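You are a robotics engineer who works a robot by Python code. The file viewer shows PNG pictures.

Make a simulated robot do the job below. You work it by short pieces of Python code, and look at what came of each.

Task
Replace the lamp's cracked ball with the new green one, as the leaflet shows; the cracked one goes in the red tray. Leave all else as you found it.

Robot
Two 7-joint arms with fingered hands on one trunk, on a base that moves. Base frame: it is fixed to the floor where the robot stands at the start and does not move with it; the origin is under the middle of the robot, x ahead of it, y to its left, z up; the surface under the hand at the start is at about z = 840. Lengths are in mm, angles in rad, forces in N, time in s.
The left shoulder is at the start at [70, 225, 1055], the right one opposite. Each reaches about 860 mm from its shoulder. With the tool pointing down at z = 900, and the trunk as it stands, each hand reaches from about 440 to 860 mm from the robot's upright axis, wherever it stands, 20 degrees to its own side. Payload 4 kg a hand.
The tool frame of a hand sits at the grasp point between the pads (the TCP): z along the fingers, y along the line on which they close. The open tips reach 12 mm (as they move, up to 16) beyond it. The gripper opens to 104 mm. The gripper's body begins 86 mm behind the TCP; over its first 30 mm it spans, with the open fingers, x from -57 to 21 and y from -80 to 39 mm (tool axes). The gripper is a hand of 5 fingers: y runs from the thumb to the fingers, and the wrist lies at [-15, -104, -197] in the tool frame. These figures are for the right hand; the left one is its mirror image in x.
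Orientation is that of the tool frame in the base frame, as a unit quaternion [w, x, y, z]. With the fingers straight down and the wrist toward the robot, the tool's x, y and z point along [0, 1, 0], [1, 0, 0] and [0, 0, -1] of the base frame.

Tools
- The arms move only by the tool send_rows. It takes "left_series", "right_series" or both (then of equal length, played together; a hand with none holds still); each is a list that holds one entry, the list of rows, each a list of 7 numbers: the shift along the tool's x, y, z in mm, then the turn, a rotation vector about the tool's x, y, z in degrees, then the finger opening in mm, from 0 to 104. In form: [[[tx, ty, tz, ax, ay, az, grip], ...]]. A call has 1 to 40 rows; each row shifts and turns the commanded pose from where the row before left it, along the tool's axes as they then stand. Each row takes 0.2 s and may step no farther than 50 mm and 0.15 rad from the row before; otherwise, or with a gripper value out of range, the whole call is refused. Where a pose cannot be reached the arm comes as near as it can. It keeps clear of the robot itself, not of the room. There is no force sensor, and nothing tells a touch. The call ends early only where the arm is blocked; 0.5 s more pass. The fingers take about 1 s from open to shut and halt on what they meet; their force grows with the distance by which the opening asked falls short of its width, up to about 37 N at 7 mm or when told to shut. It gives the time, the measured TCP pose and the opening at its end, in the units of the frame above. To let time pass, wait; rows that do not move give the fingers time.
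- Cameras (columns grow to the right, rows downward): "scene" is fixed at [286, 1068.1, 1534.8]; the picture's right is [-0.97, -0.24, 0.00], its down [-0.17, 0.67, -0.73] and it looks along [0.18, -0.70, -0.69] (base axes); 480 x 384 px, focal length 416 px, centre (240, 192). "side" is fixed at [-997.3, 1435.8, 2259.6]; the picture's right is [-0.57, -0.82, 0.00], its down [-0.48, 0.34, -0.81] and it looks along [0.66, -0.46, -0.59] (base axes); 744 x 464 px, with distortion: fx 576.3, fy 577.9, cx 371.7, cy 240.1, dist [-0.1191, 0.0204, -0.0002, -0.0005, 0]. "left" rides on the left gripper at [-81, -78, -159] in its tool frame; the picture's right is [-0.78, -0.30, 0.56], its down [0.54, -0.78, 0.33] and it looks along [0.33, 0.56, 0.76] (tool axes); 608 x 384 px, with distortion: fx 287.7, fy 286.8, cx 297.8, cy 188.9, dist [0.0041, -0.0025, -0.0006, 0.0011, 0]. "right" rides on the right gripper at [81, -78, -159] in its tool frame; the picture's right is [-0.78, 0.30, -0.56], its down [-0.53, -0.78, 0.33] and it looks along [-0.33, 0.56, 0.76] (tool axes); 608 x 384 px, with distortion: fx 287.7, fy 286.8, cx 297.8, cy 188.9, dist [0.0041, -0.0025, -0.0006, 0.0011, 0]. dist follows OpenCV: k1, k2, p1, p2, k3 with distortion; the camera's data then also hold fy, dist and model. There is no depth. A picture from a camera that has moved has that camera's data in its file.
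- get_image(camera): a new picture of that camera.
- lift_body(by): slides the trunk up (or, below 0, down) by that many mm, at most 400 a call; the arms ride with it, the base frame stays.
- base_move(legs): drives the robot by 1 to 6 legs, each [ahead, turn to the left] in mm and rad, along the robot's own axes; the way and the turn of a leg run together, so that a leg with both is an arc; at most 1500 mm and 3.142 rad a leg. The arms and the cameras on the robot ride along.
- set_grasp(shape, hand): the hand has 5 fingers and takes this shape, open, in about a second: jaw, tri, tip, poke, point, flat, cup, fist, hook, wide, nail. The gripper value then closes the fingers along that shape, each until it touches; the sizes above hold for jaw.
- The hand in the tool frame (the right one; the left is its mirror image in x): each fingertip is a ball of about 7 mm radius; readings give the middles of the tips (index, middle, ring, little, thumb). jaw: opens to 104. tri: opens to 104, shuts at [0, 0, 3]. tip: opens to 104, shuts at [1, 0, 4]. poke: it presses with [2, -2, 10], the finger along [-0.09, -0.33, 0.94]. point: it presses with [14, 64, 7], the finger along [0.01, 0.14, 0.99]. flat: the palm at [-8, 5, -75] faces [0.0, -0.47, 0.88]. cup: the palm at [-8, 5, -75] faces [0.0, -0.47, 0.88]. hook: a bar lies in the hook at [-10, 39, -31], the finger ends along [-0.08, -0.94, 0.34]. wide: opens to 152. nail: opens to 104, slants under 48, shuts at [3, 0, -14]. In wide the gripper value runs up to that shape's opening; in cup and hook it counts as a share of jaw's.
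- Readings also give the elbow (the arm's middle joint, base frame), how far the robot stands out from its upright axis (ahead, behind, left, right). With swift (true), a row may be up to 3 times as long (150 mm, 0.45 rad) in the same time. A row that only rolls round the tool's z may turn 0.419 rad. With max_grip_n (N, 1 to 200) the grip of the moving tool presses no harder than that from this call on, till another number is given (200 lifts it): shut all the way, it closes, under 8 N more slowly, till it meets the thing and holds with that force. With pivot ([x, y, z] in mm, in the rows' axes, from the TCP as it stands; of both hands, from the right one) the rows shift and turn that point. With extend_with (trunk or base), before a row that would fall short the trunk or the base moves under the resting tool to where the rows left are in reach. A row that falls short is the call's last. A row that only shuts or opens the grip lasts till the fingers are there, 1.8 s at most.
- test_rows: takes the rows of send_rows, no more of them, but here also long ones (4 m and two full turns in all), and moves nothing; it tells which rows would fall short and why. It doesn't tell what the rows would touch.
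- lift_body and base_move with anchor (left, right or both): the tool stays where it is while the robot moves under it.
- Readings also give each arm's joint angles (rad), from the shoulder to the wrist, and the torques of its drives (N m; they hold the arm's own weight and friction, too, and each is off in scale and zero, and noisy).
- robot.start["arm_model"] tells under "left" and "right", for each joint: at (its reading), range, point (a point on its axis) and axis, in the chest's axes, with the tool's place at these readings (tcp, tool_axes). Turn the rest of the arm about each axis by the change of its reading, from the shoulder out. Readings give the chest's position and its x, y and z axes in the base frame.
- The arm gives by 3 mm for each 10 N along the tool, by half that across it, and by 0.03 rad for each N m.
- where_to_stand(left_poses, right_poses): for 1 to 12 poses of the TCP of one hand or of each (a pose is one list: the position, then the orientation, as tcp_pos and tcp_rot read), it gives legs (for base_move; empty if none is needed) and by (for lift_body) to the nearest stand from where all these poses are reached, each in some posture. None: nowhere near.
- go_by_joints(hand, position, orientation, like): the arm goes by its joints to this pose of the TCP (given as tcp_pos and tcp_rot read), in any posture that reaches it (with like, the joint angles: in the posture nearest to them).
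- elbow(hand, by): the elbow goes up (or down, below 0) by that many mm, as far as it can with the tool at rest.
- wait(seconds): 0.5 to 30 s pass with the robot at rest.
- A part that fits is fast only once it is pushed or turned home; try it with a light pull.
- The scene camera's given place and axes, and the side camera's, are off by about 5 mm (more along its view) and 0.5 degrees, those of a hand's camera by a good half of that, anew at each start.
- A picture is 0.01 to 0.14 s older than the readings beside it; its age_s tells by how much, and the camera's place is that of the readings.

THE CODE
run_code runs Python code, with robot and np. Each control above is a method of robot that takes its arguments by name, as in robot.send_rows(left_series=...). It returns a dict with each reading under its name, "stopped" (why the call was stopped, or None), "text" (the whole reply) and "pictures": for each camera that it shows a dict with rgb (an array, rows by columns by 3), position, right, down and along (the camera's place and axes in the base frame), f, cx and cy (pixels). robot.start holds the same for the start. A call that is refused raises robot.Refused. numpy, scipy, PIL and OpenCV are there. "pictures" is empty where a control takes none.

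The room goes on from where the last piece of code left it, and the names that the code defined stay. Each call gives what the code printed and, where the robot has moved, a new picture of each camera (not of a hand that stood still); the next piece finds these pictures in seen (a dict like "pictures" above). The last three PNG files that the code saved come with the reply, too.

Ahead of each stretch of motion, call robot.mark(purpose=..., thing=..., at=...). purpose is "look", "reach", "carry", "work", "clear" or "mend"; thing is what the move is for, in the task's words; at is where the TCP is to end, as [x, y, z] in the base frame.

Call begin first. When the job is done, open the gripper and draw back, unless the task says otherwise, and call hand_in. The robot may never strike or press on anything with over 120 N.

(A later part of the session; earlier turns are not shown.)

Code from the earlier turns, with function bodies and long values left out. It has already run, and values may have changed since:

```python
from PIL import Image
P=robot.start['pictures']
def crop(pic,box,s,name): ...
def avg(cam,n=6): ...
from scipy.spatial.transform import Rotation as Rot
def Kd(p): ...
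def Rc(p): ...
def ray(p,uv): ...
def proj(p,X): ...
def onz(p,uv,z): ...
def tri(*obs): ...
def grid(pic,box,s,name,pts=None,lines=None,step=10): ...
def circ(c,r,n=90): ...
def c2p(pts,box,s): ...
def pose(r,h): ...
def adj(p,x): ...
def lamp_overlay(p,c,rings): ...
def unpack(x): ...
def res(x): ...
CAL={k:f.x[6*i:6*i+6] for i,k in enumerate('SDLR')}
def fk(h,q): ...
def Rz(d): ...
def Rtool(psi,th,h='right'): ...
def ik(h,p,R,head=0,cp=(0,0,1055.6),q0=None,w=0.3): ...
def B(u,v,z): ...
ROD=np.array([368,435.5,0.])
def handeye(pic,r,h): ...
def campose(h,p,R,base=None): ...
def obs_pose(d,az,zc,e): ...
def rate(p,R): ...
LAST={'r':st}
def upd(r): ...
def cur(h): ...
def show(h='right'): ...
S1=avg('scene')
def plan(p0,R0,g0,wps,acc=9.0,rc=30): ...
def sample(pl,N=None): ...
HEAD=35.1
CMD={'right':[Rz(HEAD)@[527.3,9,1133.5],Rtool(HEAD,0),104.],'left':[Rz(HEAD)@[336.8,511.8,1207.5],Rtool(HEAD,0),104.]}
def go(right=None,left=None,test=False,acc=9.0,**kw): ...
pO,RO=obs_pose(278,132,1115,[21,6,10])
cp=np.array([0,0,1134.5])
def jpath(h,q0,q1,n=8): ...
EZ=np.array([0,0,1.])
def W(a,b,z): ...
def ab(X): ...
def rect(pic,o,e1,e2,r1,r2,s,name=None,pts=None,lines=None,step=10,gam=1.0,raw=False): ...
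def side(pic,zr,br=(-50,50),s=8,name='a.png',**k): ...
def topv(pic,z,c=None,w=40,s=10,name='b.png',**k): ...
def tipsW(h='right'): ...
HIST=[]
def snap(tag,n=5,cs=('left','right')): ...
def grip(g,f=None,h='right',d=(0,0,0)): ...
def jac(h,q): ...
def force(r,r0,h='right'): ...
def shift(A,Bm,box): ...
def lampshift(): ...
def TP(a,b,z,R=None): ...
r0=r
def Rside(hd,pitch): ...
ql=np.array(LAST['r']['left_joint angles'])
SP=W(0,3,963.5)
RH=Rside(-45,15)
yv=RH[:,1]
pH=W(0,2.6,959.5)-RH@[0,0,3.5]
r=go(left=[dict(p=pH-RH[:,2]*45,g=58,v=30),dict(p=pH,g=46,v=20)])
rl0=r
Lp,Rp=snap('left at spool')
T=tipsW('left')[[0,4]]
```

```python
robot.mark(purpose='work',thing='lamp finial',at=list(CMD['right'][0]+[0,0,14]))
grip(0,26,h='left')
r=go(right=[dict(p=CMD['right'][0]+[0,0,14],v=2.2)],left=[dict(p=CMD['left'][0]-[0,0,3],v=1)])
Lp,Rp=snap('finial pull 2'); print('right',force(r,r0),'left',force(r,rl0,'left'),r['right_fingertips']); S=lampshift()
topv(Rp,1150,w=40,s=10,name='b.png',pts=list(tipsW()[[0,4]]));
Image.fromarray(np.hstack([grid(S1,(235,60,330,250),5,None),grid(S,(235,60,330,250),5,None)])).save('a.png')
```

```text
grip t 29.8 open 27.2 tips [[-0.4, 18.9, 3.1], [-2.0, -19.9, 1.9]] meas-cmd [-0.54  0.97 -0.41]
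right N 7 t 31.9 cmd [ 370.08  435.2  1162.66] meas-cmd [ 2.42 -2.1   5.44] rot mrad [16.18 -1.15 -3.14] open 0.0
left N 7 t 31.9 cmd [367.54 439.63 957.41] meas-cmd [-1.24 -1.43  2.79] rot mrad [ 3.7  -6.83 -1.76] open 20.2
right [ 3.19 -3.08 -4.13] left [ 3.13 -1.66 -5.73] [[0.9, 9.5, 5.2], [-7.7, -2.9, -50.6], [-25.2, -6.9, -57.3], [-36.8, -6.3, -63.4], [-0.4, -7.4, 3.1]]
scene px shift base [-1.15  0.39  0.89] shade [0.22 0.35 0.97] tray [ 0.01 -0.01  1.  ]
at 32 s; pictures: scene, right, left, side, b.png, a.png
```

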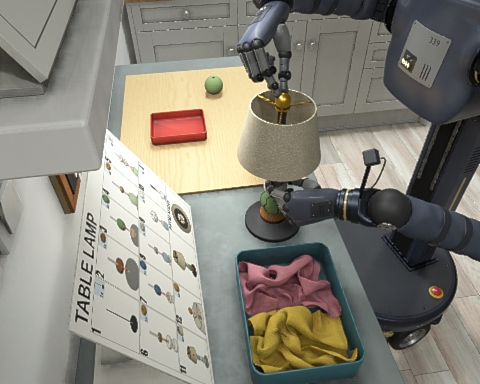

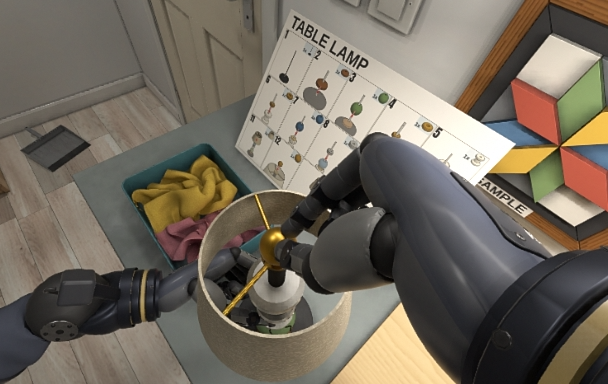

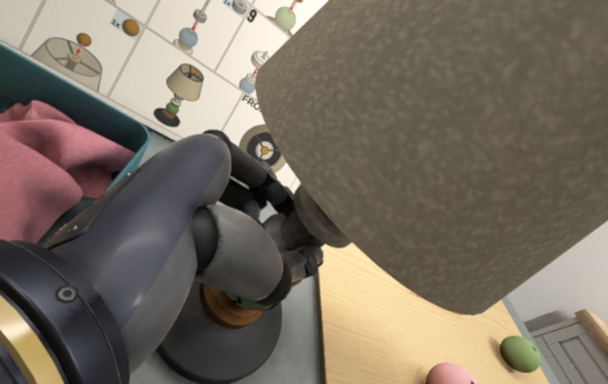

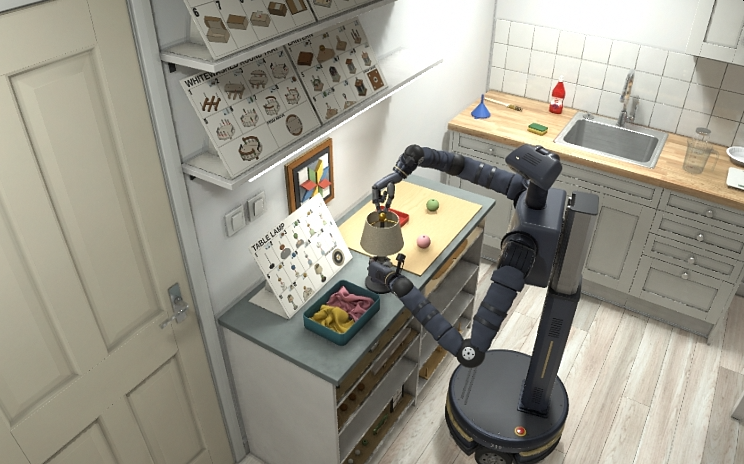

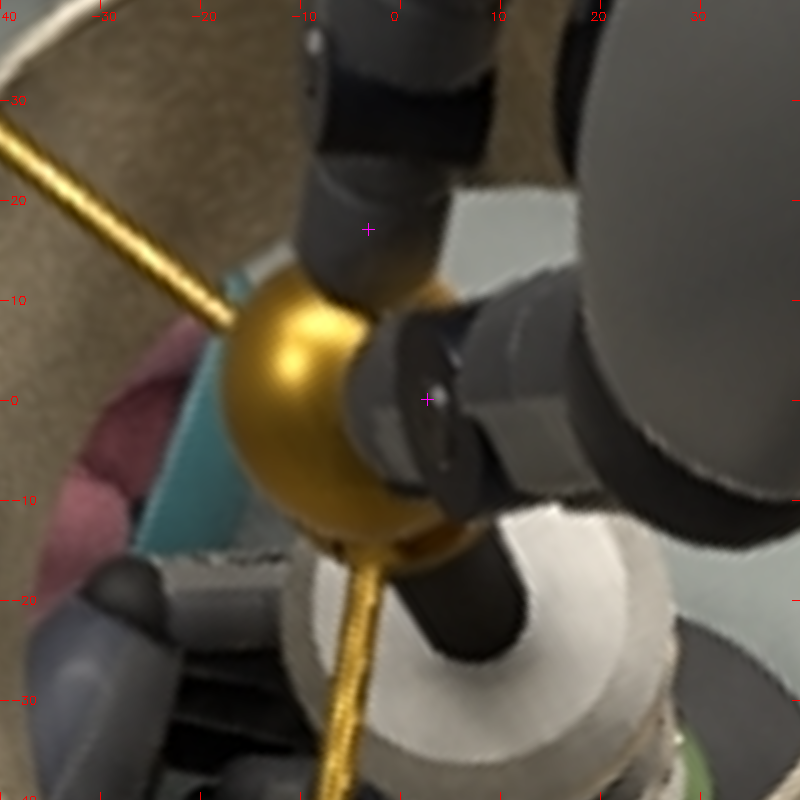

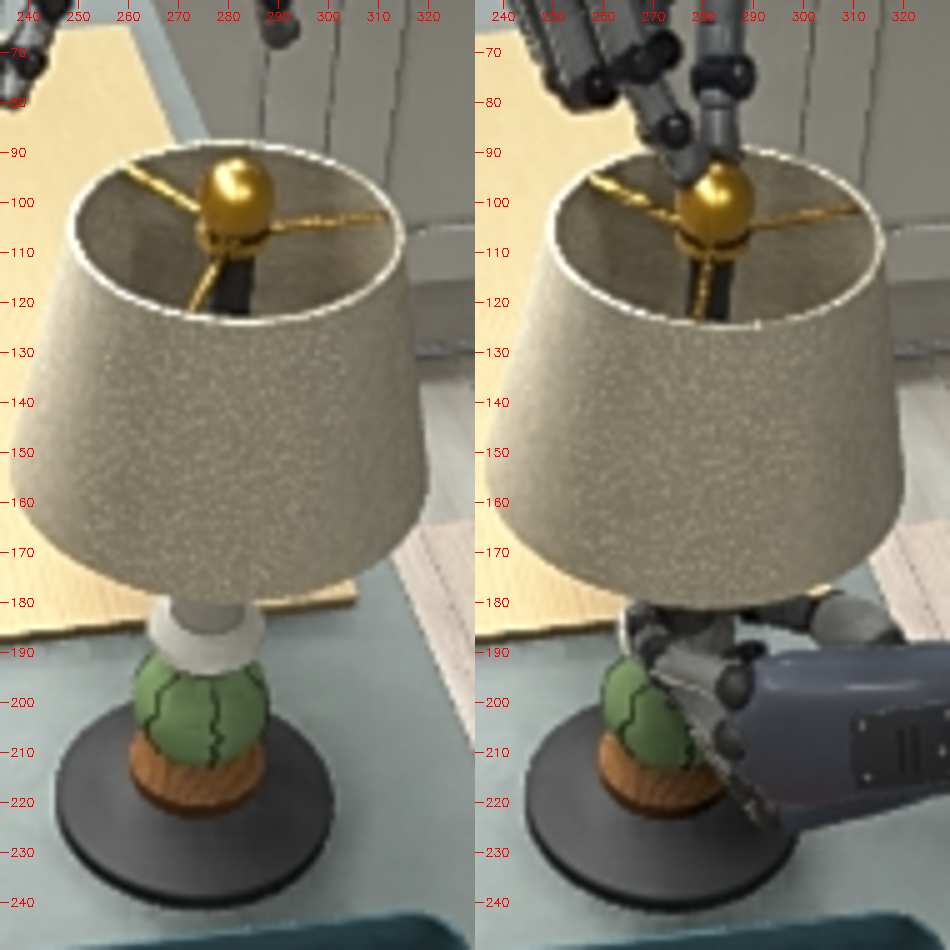

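```python
R00=Rtool(54,0)
robot.mark(purpose='mend',thing='lamp finial',at=list(TP(0,3,1145,R00)))
go(right=[dict(p=TP(0,3,1166,Rtool(54,18)),R=Rtool(54,18),g=46,rc=8),dict(p=TP(0,3,1145,R00),R=R00,g=44,v=25)],test=True)
grip(46)
r=go(right=[dict(p=TP(0,3,1163,Rtool(54,8)),R=Rtool(54,8),g=46,rc=8),dict(p=TP(0,3,1146,R00),R=R00,g=42,v=16)])
r0=r
Lp,Rp=snap('finial upright'); S=lampshift(); T=tipsW()[[0,4]]; print(ab(T),r['right_fingertips'],'left',force(r,rl0,'left'))
grid(Rp,(200,160,380,320),6,'a.png',pts=proj(Rp,T))
grid(S,(235,50,330,140),10,'b.png',pts=proj(adj(S,CAL['S']),T));
```

```text
11 every row is in reach
right fingertips at the last pose, as now bent (base frame): [[374.0, 445.0, 1143.0], [375.0, 430.0, 1198.0], [386.0, 417.0, 1206.0], [396.0, 410.0, 1212.0], [367.0, 431.0, 1145.0]]
grip t 33.1 open 44.1 tips [[0.1, 30.1, 4.6], [0.5, -30.7, 3.1]] meas-cmd [ 0.62 -1.    0.84]
right N 11 t 35.7 cmd [ 370.23  437.51 1149.3 ] meas-cmd [-0.23 -2.01 -0.1 ] rot mrad [-2.52 -1.28  1.9 ] open 41.9
scene px shift base [-1.08  0.72  0.9 ] shade [-1.24  0.09  0.96] tray [-0.01 -0.02  1.  ]
[[   4.27   30.55 1145.66]
 [  -7.81  -27.2  1145.74]] [[-0.6, 29.6, 3.5], [-8.3, -4.0, -46.9], [-24.0, -7.8, -55.6], [-36.3, -7.8, -62.4], [-0.3, -29.4, 3.5]] left [ 4.97 -4.67 -3.31]
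at 36 s; pictures: scene, right, side, a.png, b.png
```

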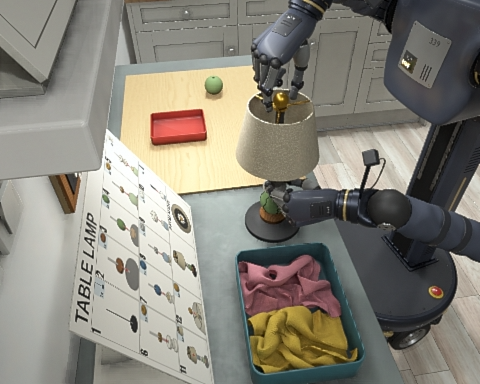

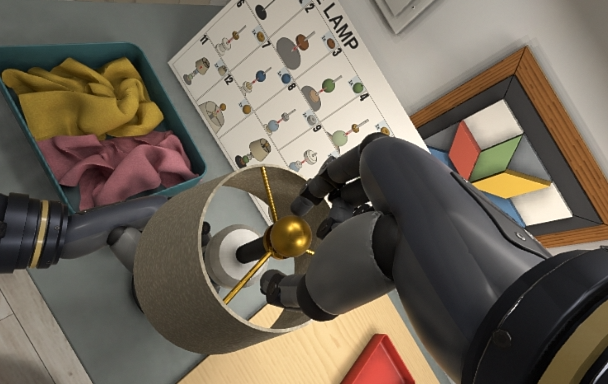

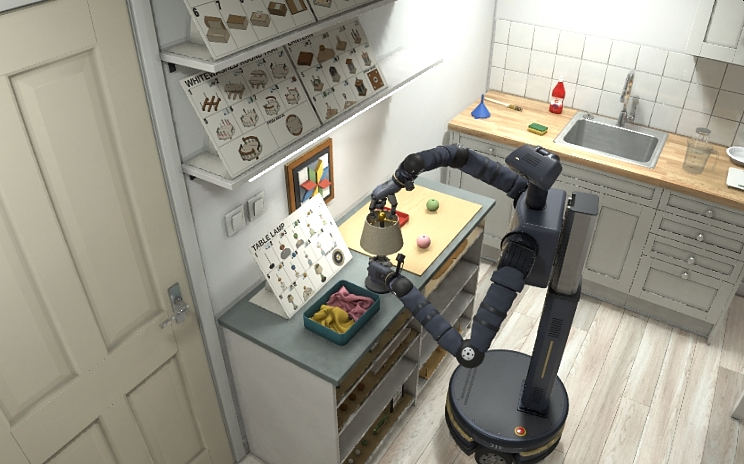

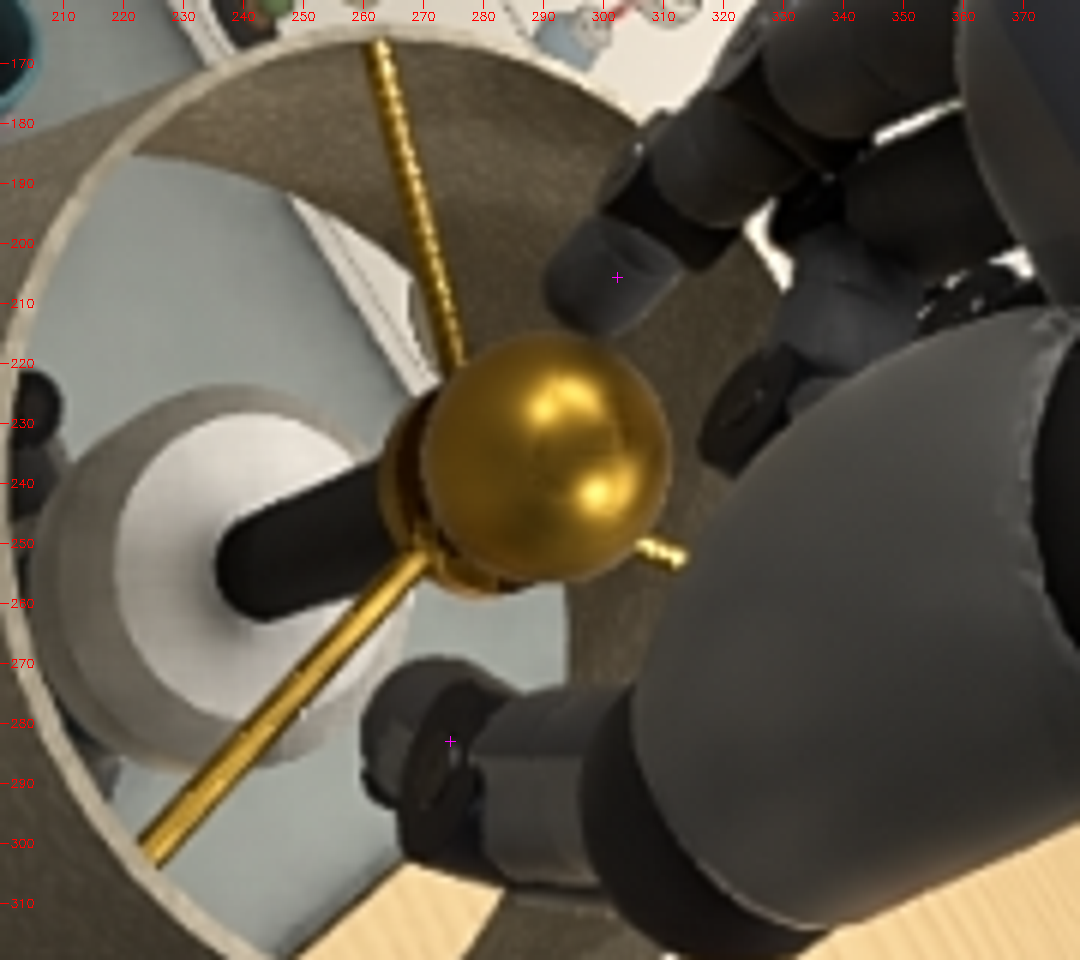

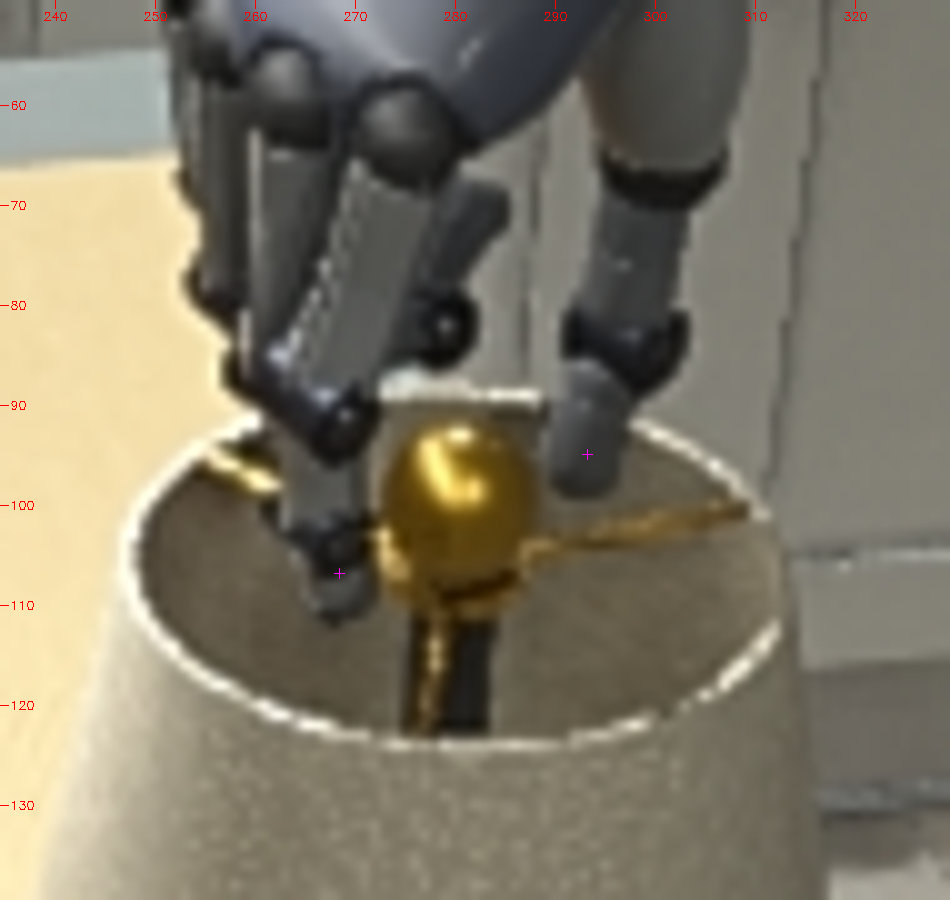

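```python
def camT(h='right'):
    q=dict(P[h]); q['position']=np.array([81. if h=='right' else -81.,-78,-159]); 
    A=np.mean([handeye(o[h],o['r'],h)[1] for o in HIST],0); U_,_,Vt=np.linalg.svd(A); q['right'],q['down'],q['along']=U_@Vt
    return adj(q,CAL['R' if h=='right' else 'L'])
CT=camT(); print(CT['position'],np.mean([handeye(o['right'],o['r'],'right')[0] for o in HIST],0),np.std([handeye(o['right'],o['r'],'right')[0] for o in HIST],0))
p,R=cur('right'); X,e=tri((Rp,(290.6,235.5)),(adj(S,CAL['S']),(280.5,99.7))); print(ab(X),e,R.T@(X-p))
v=ray(CT,(290.6,235.5))
for d in (185,188,191,194): print(d,CT['position']+d*v, 13.5/d*287.7)
for uv,y in(((299.5,206),29.6),((271.5,281),-29.4)):
    v=ray(CT,uv); print(CT['position']+v*(y-CT['position'][1])/v[1], CT['position']+v*(-0.4-CT['position'][0])/v[0])
```

```text
[  78.57  -78.04 -159.9 ] [  80.49  -78.08 -158.39] [0.57 0.72 0.67]
[   0.45    3.83 1149.11] [array([ 0.87, -0.02]), array([0.27, 0.23])] [1.26 2.67 0.08]
185 [ 4.9  -1.59 -8.39] 20.994324324324324
188 [ 3.71 -0.35 -5.94] 20.659308510638297
191 [ 2.51  0.89 -3.48] 20.334816753926702
194 [ 1.32  2.13 -1.02] 20.02036082474227
[-0.38 29.6   5.09] [-0.4  29.63  5.14]
[  1.47 -29.4    2.41] [ -0.4  -28.22   6.35]
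at 36 s; pictures: none, as the robot has not moved
```

```python
robot.mark(purpose='work',thing='lamp finial',at=list(CMD['right'][0]+[0,0,20]))
d=R00@[1.5,1.8,0.7]; t=[1.5,1.8,0.7,0,0,0]
r=upd(robot.send_rows(right_series=[[t+[36],[0,0,0,0,0,0,0],[0,0,0,0,0,0,0]]],max_grip_n=200)); CMD['right'][0]+=d; CMD['right'][2]=0.
print(r['time'],r['right_opening'],r['right_fingertips'],force(r,r0),pose(r,'right')[0]-CMD['right'][0])
Lp,Rp=snap('finial full grip',3); a1=grid(Rp,(220,170,360,310),5,None)
r=go(right=[dict(p=CMD['right'][0]+[0,0,19],v=5)],left=[dict(p=CMD['left'][0]-[0,0,8],v=3)])
Lp,Rp=snap('finial pull 3',3); print('right',force(r,r0),'left',force(r,rl0,'left'),r['right_fingertips']); S=lampshift()
Image.fromarray(np.hstack([a1,grid(Rp,(220,170,360,310),5,None)])).save('a.png')
grid(S,(235,50,330,250),5,'b.png');
```

```text
37.4 22.0 [[2.2, 14.0, 3.3], [-7.8, -5.0, -50.5], [-24.9, -6.7, -57.1], [-37.6, -8.3, -64.1], [0.4, -14.8, 2.8]] [-1.98  1.07  3.54] [-0.37 -1.15 -1.2 ]
right N 5 t 42.4 cmd [ 370.07  439.85 1167.6 ] meas-cmd [-0.37 -1.65  0.2 ] rot mrad [-2.52 -1.28  1.9 ] open 0.0
left N 5 t 42.4 cmd [367.54 439.63 949.41] meas-cmd [-1.34 -1.13  1.39] rot mrad [ 1.06 -2.7   0.19] open 0.0
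right [-0.1  -0.01  0.73] left [ 1.32 -0.36 -0.77] [[2.7, -7.0, -0.2], [-8.7, -3.3, -50.9], [-24.4, -7.4, -59.5], [-35.9, -8.7, -65.3], [-6.7, 3.0, -0.1]]
scene px shift base [-14.68   0.27   0.86] shade [-17.63  -0.24   0.94] tray [ 0.01 -0.01  1.  ]
at 43 s; pictures: scene, right, left, side, a.png, b.png
```

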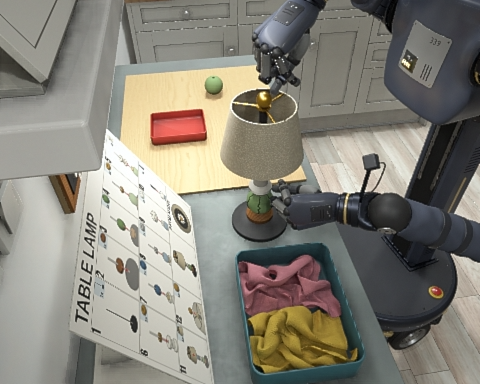

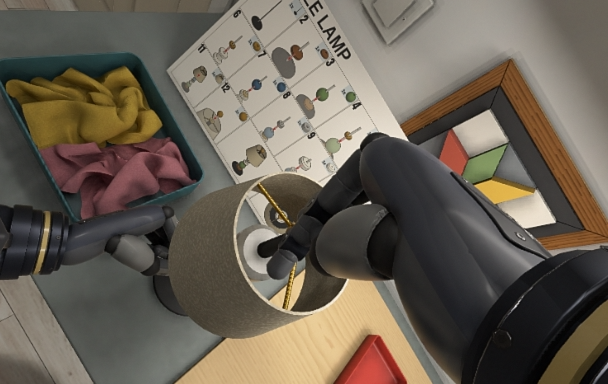

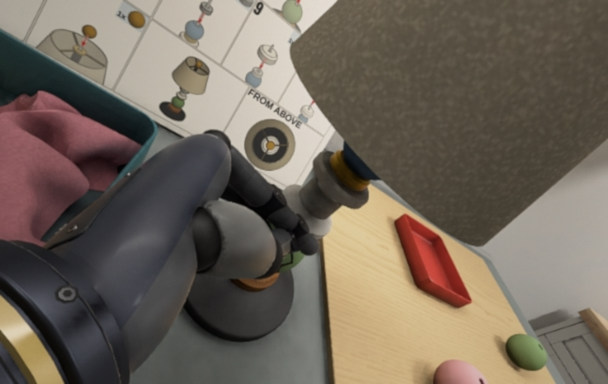

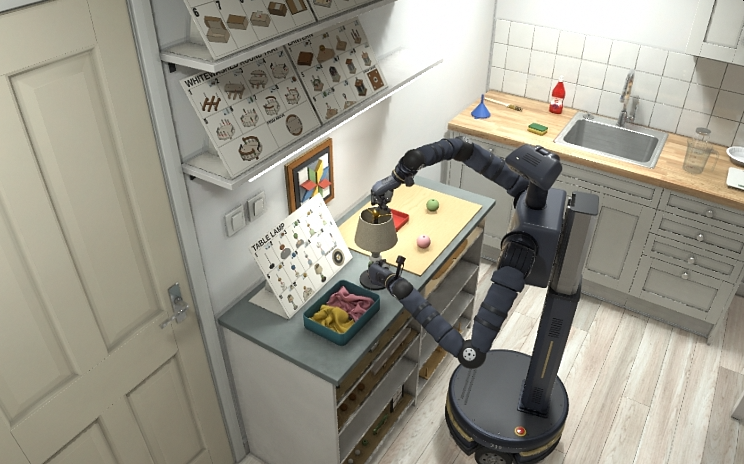

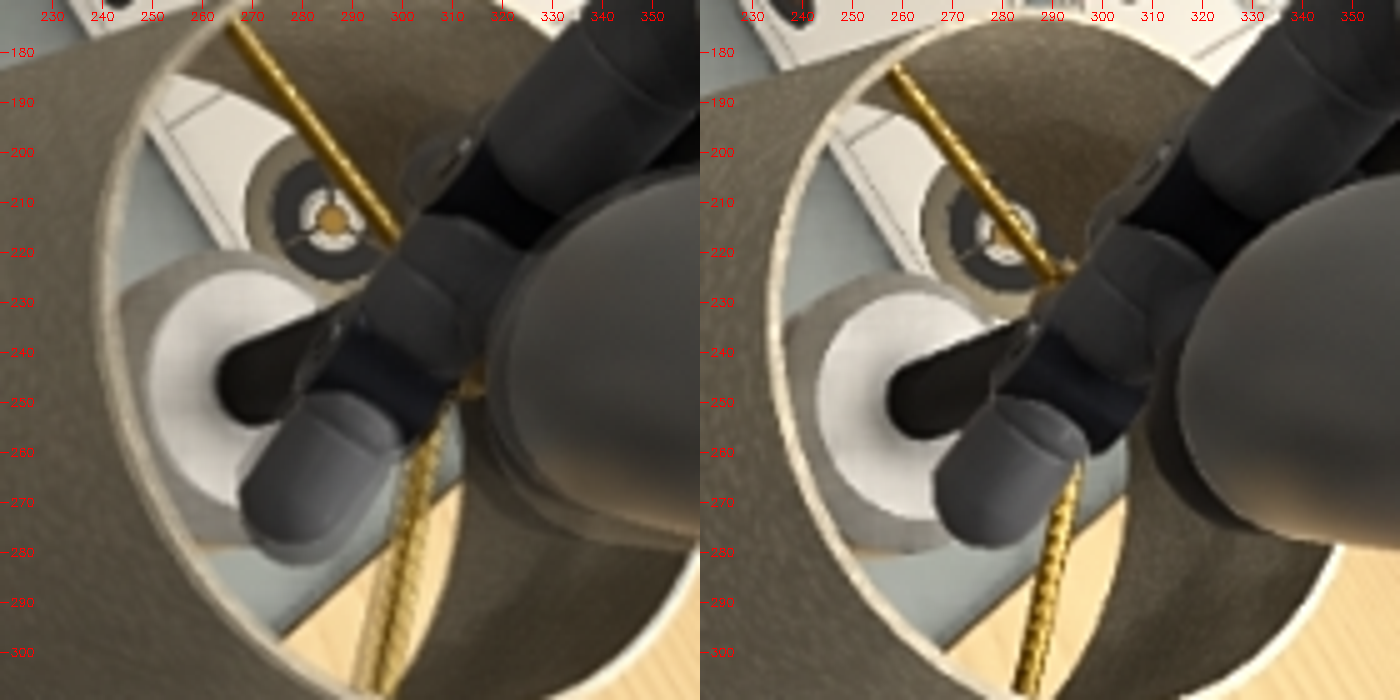

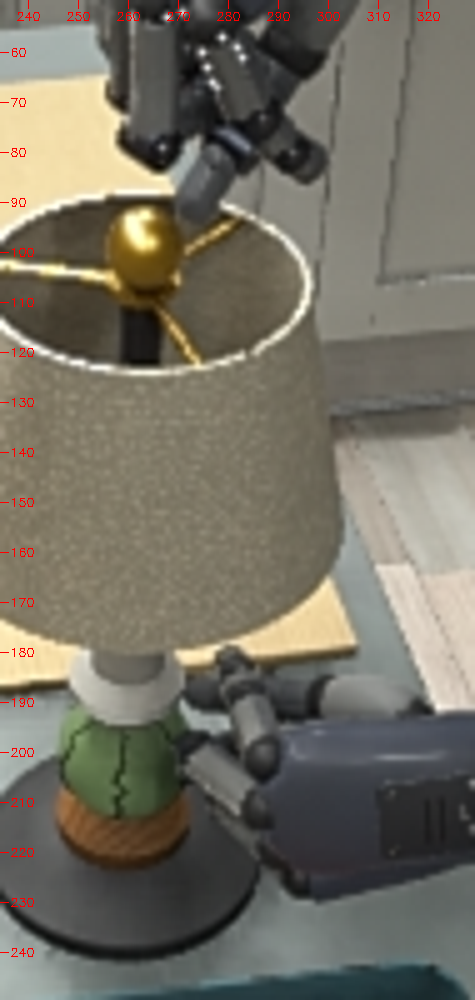

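```python
ims=[grid(o['left'],(170,110,430,350),2.4,None,step=50) for o in HIST[-4:]]
Image.fromarray(np.vstack([np.hstack(ims[:2]),np.hstack(ims[2:])])).save('a.png')
for o in HIST[-4:]: print(o['tag'],o['r']['time'],o['r']['left_opening'],np.array(o['r']['left_fingertips'])[[0,4]].tolist())
S2=avg('scene'); Sc=adj(S2,CAL['S'])
grid(S2,(210,75,330,250),6,'b.png')
print(LAST['r']['text'])
```

```text
finial pull 2 31.9 20.2 [[-0.9, 15.9, 2.6], [-1.8, -14.8, 2.0]]
finial upright 35.7 19.7 [[-1.1, 17.2, 3.1], [-2.0, -15.1, 2.0]]
finial full grip 37.4 19.7 [[-1.3, 16.6, 4.1], [-2.3, -13.2, 2.0]]
finial pull 3 42.4 0.0 [[-3.9, -7.9, -0.2], [5.6, 4.6, -1.0]]
time: 42.4
left_tcp_pos: [366.2, 438.5, 950.8]
left_tcp_rot: [0.563, 0.304, 0.732, -0.232]
left_opening: 0.0
left_shape: tip
left_fingertips: [[-3.9, -7.9, -0.2], [8.8, -3.2, -52.4], [25.2, -6.0, -58.8], [36.6, -6.3, -63.9], [5.6, 4.6, -1.0]]
left_joint angles: [0.216, 0.717, -0.229, 1.967, 1.286, -0.621, 0.944]
left_joint torques: [10.15, 7.58, 5.28, 4.26, -0.04, 0.79, 0.04]
left_elbow: [-134.3, 441.1, 895.2]
right_tcp_pos: [369.7, 438.2, 1167.8]
right_tcp_rot: [0.001, 0.308, 0.951, -0.001]
right_opening: 0.0
right_shape: tip
right_fingertips: [[2.7, -7.0, -0.2], [-8.7, -3.3, -50.9], [-24.4, -7.4, -59.5], [-35.9, -8.7, -65.3], [-6.7, 3.0, -0.1]]
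right_joint angles: [2.063, -0.061, -1.51, 1.159, -1.646, 1.4, -2.201]
right_joint torques: [16.73, 2.59, 5.7, -2.93, -0.45, -0.43, 0.07]
right_elbow: [398.2, 55.1, 1292.7]
left joints allow a turn about the tool's z of: [0.175, -2.443]
right joints allow a turn about the tool's z of: [0.698, -0.698]
trunk travel left (down, up): [-630.0, 310.0]
robot x, y, heading: [2.3, 0.5, 0.614]
stands out: [602.0, 270.0, 518.0, 308.0]
chest position: [0.4, -0.0, 1133.8]
chest axes: [[0.8182, 0.575, 0.0], [-0.575, 0.8182, -0.0003], [-0.0002, 0.0002, 1.0]]
at 43 s; pictures: a.png, b.png
```

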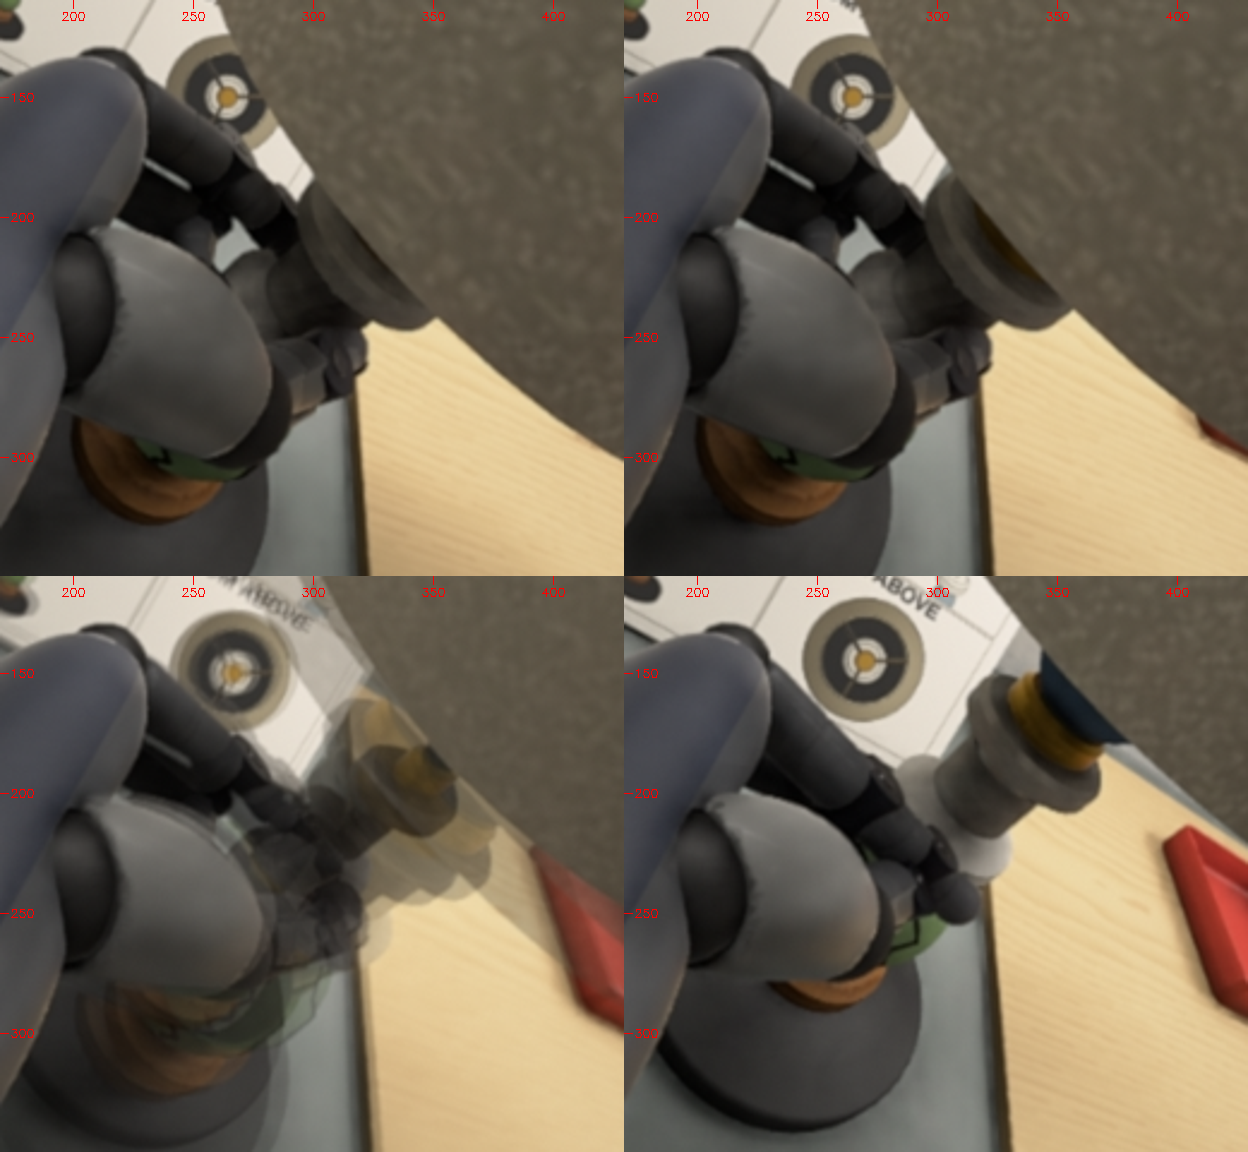

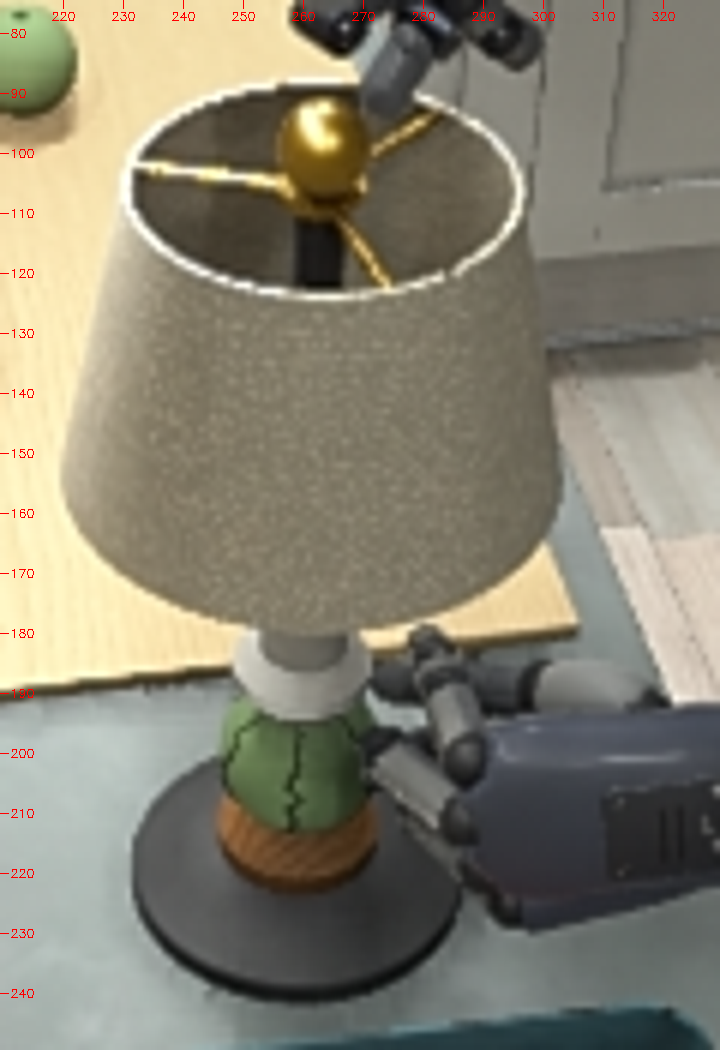

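```python
S1c=adj(S1,CAL['S'])
uv=proj(S1c,W(0.3,0.7,853)); print('base',onz(Sc,uv+[-14.68,0.27],853))
uv=proj(S1c,W(0.3,0.7,1147.5)); sh=shift(S1,S2,(274,90,290,107)); print(sh,'finial',onz(Sc,uv+[-18.0,-0.2],1147.5))
ROD0=ROD.copy()
NEW=np.array([400.5,444.0,0])
robot.mark(purpose='mend',thing='lamp finial',at=[400,444,1195])
pl_=np.array([NEW[0],NEW[1],963])-RH[:,2]*62
r=go(right=[dict(p=CMD['right'][0]+[0,0,22],g=20,rc=12),dict(p=[NEW[0],NEW[1],1192],g=40)],left=[dict(p=CMD['left'][0]-RH[:,2]*30,g=0,rc=15),dict(p=pl_,g=30)])
r=upd(robot.set_grasp(shape='tri',hand='right')); CMD['right'][2]=104.
r=upd(robot.set_grasp(shape='tri',hand='left')); CMD['left'][2]=104.
print(r['right_fingertips'],r['left_fingertips'])
Lp,Rp=snap('tri pre'); S=adj(avg('scene'),CAL['S'])
rect(Lp,NEW,-yv,EZ,(-60,60),(900,1020),7,'a.png',lines=[circ(NEW+[0,0,z],r_) for z,r_ in [(988,21),(945,24),(953,14.5)]]);
grid(Rp,(190,160,370,320),6,'b.png',pts=[proj(Rp,NEW+[0,0,1147.5])]);
```

```text
base [399.58 444.69 853.  ]
None finial [ 398.42  442.76 1147.5 ]
right N 6 t 45.0 cmd [ 400.5  444.  1192. ] meas-cmd [-0.4 -0.1 -1.7] rot mrad [-2.52 -1.28  1.9 ] open 40.1
left N 6 t 45.0 cmd [358.15 486.35 979.05] meas-cmd [-0.85  0.55 -0.85] rot mrad [ 2.13 -0.11  0.33] open 30.2
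[[9.4, 59.5, 3.1], [-9.4, 58.4, 4.4], [-25.4, -6.6, -55.3], [-36.2, -8.5, -61.9], [-0.1, -58.2, 1.9]] [[-7.1, 57.8, 3.6], [9.0, 54.6, 4.0], [25.4, -6.6, -54.6], [36.0, -9.5, -62.5], [0.1, -58.3, 1.6]]
at 47 s; pictures: scene, right, left, side, a.png, b.png
```

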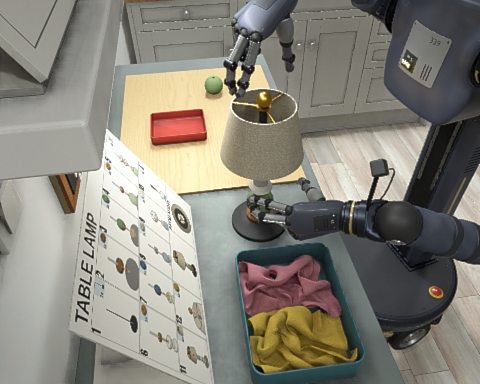

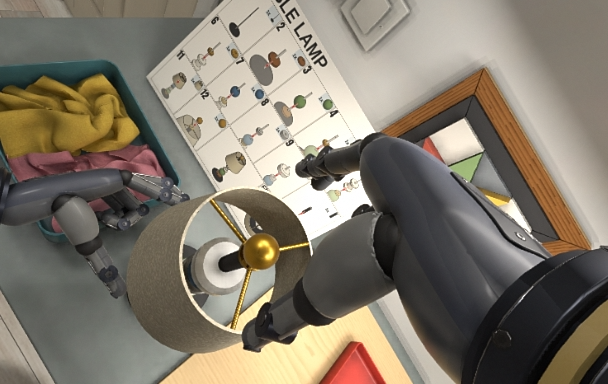

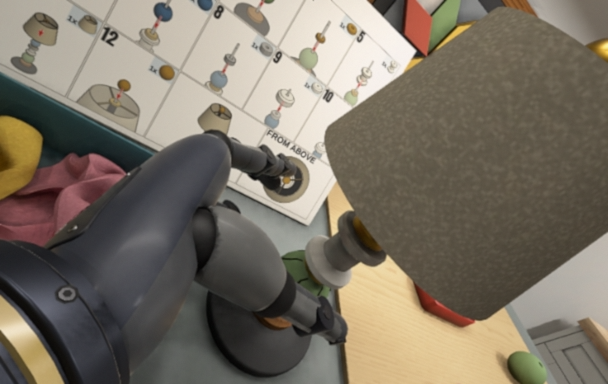

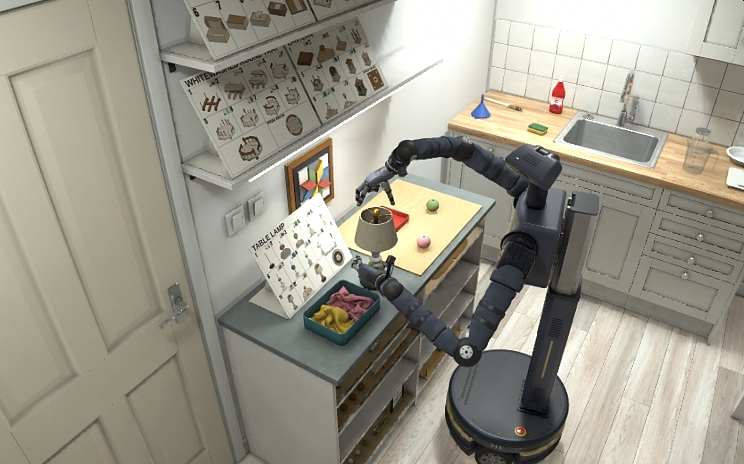

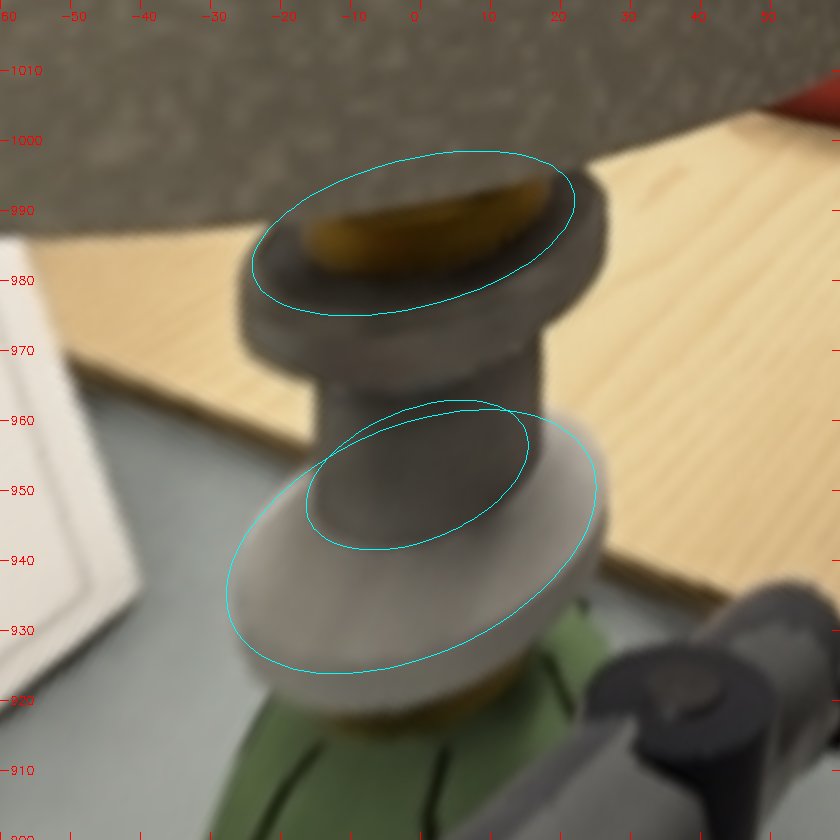

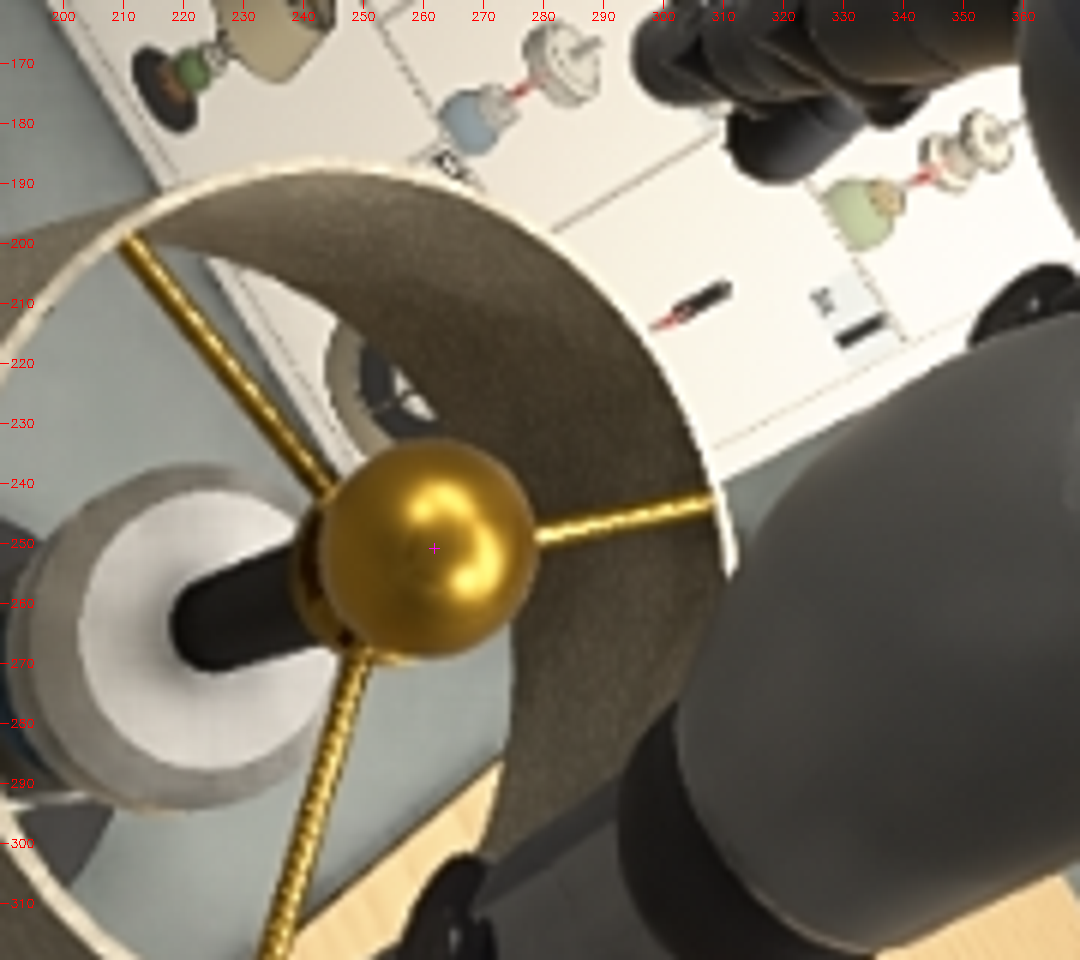

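```python
ROD=np.array([399.4,443.6,0.])
Q=onz(Rp,np.array([(211,199),(308,243),(235,319)]),1133)-ROD; print(np.degrees(np.arctan2(Q[:,1],Q[:,0])))
R00=Rtool(44,0)
pH=W(0,0,962.5)+RH@[0,0,-1.0]
robot.mark(purpose='reach',thing='lamp finial',at=list(W(0,0,1149.3)))
r=go(right=[dict(p=W(0,-0.5,1172),R=R00,g=56,v=20,rc=10),dict(p=W(0,-0.5,1149.3),g=44,v=10)],left=[dict(p=pH-RH[:,2]*30,g=62,v=20),dict(p=pH,g=50,v=12)])
r0=r; rl0=r
print(r['right_fingertips'],r['left_fingertips'])
Lp,Rp=snap('tri at'); S=adj(avg('scene'),CAL['S']); T=tipsW()[[0,1,4]]; TL=tipsW('left')[[0,1,4]]; print(ab(T),ab(TL))
rect(Lp,ROD,-yv,EZ,(-60,60),(900,1020),7,'a.png',pts=list(TL),lines=[circ(ROD+[0,0,z],r_) for z,r_ in [(988,21),(945,24),(953,14.5)]]);
grid(Rp,(200,160,380,320),6,'b.png',pts=proj(Rp,np.vstack([T,ROD+[0,0,1147.5]])));
```

```text
[ 119.43    1.34 -117.7 ]
right N 7 t 48.9 cmd [ 399.03  443.27 1149.3 ] meas-cmd [-0.63 -0.07 -1.8 ] rot mrad [-1.84  0.78 -0.11] open 43.5
left N 7 t 48.9 cmd [398.72 444.28 962.76] meas-cmd [-0.12  0.12 -0.96] rot mrad [ 0.4  -1.11  2.26] open 48.0
[[7.8, 28.2, 4.1], [-9.0, 26.4, 2.7], [-25.1, -6.7, -57.0], [-37.3, -7.2, -62.6], [0.0, -27.0, 1.5]] [[-8.5, 30.6, 2.9], [8.7, 29.5, 3.0], [24.9, -7.3, -56.2], [36.0, -9.5, -62.5], [0.2, -31.6, 2.5]]
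[[   9.14   26.89 1143.34]
 [  -7.71   25.68 1144.76]
 [  -0.57  -28.   1146.05]] [[ -2.19  30.76 969.29]
 [  2.09  29.44 952.65]
 [ -2.96 -31.48 960.93]]
at 49 s; pictures: scene, right, left, side, a.png, b.png
```

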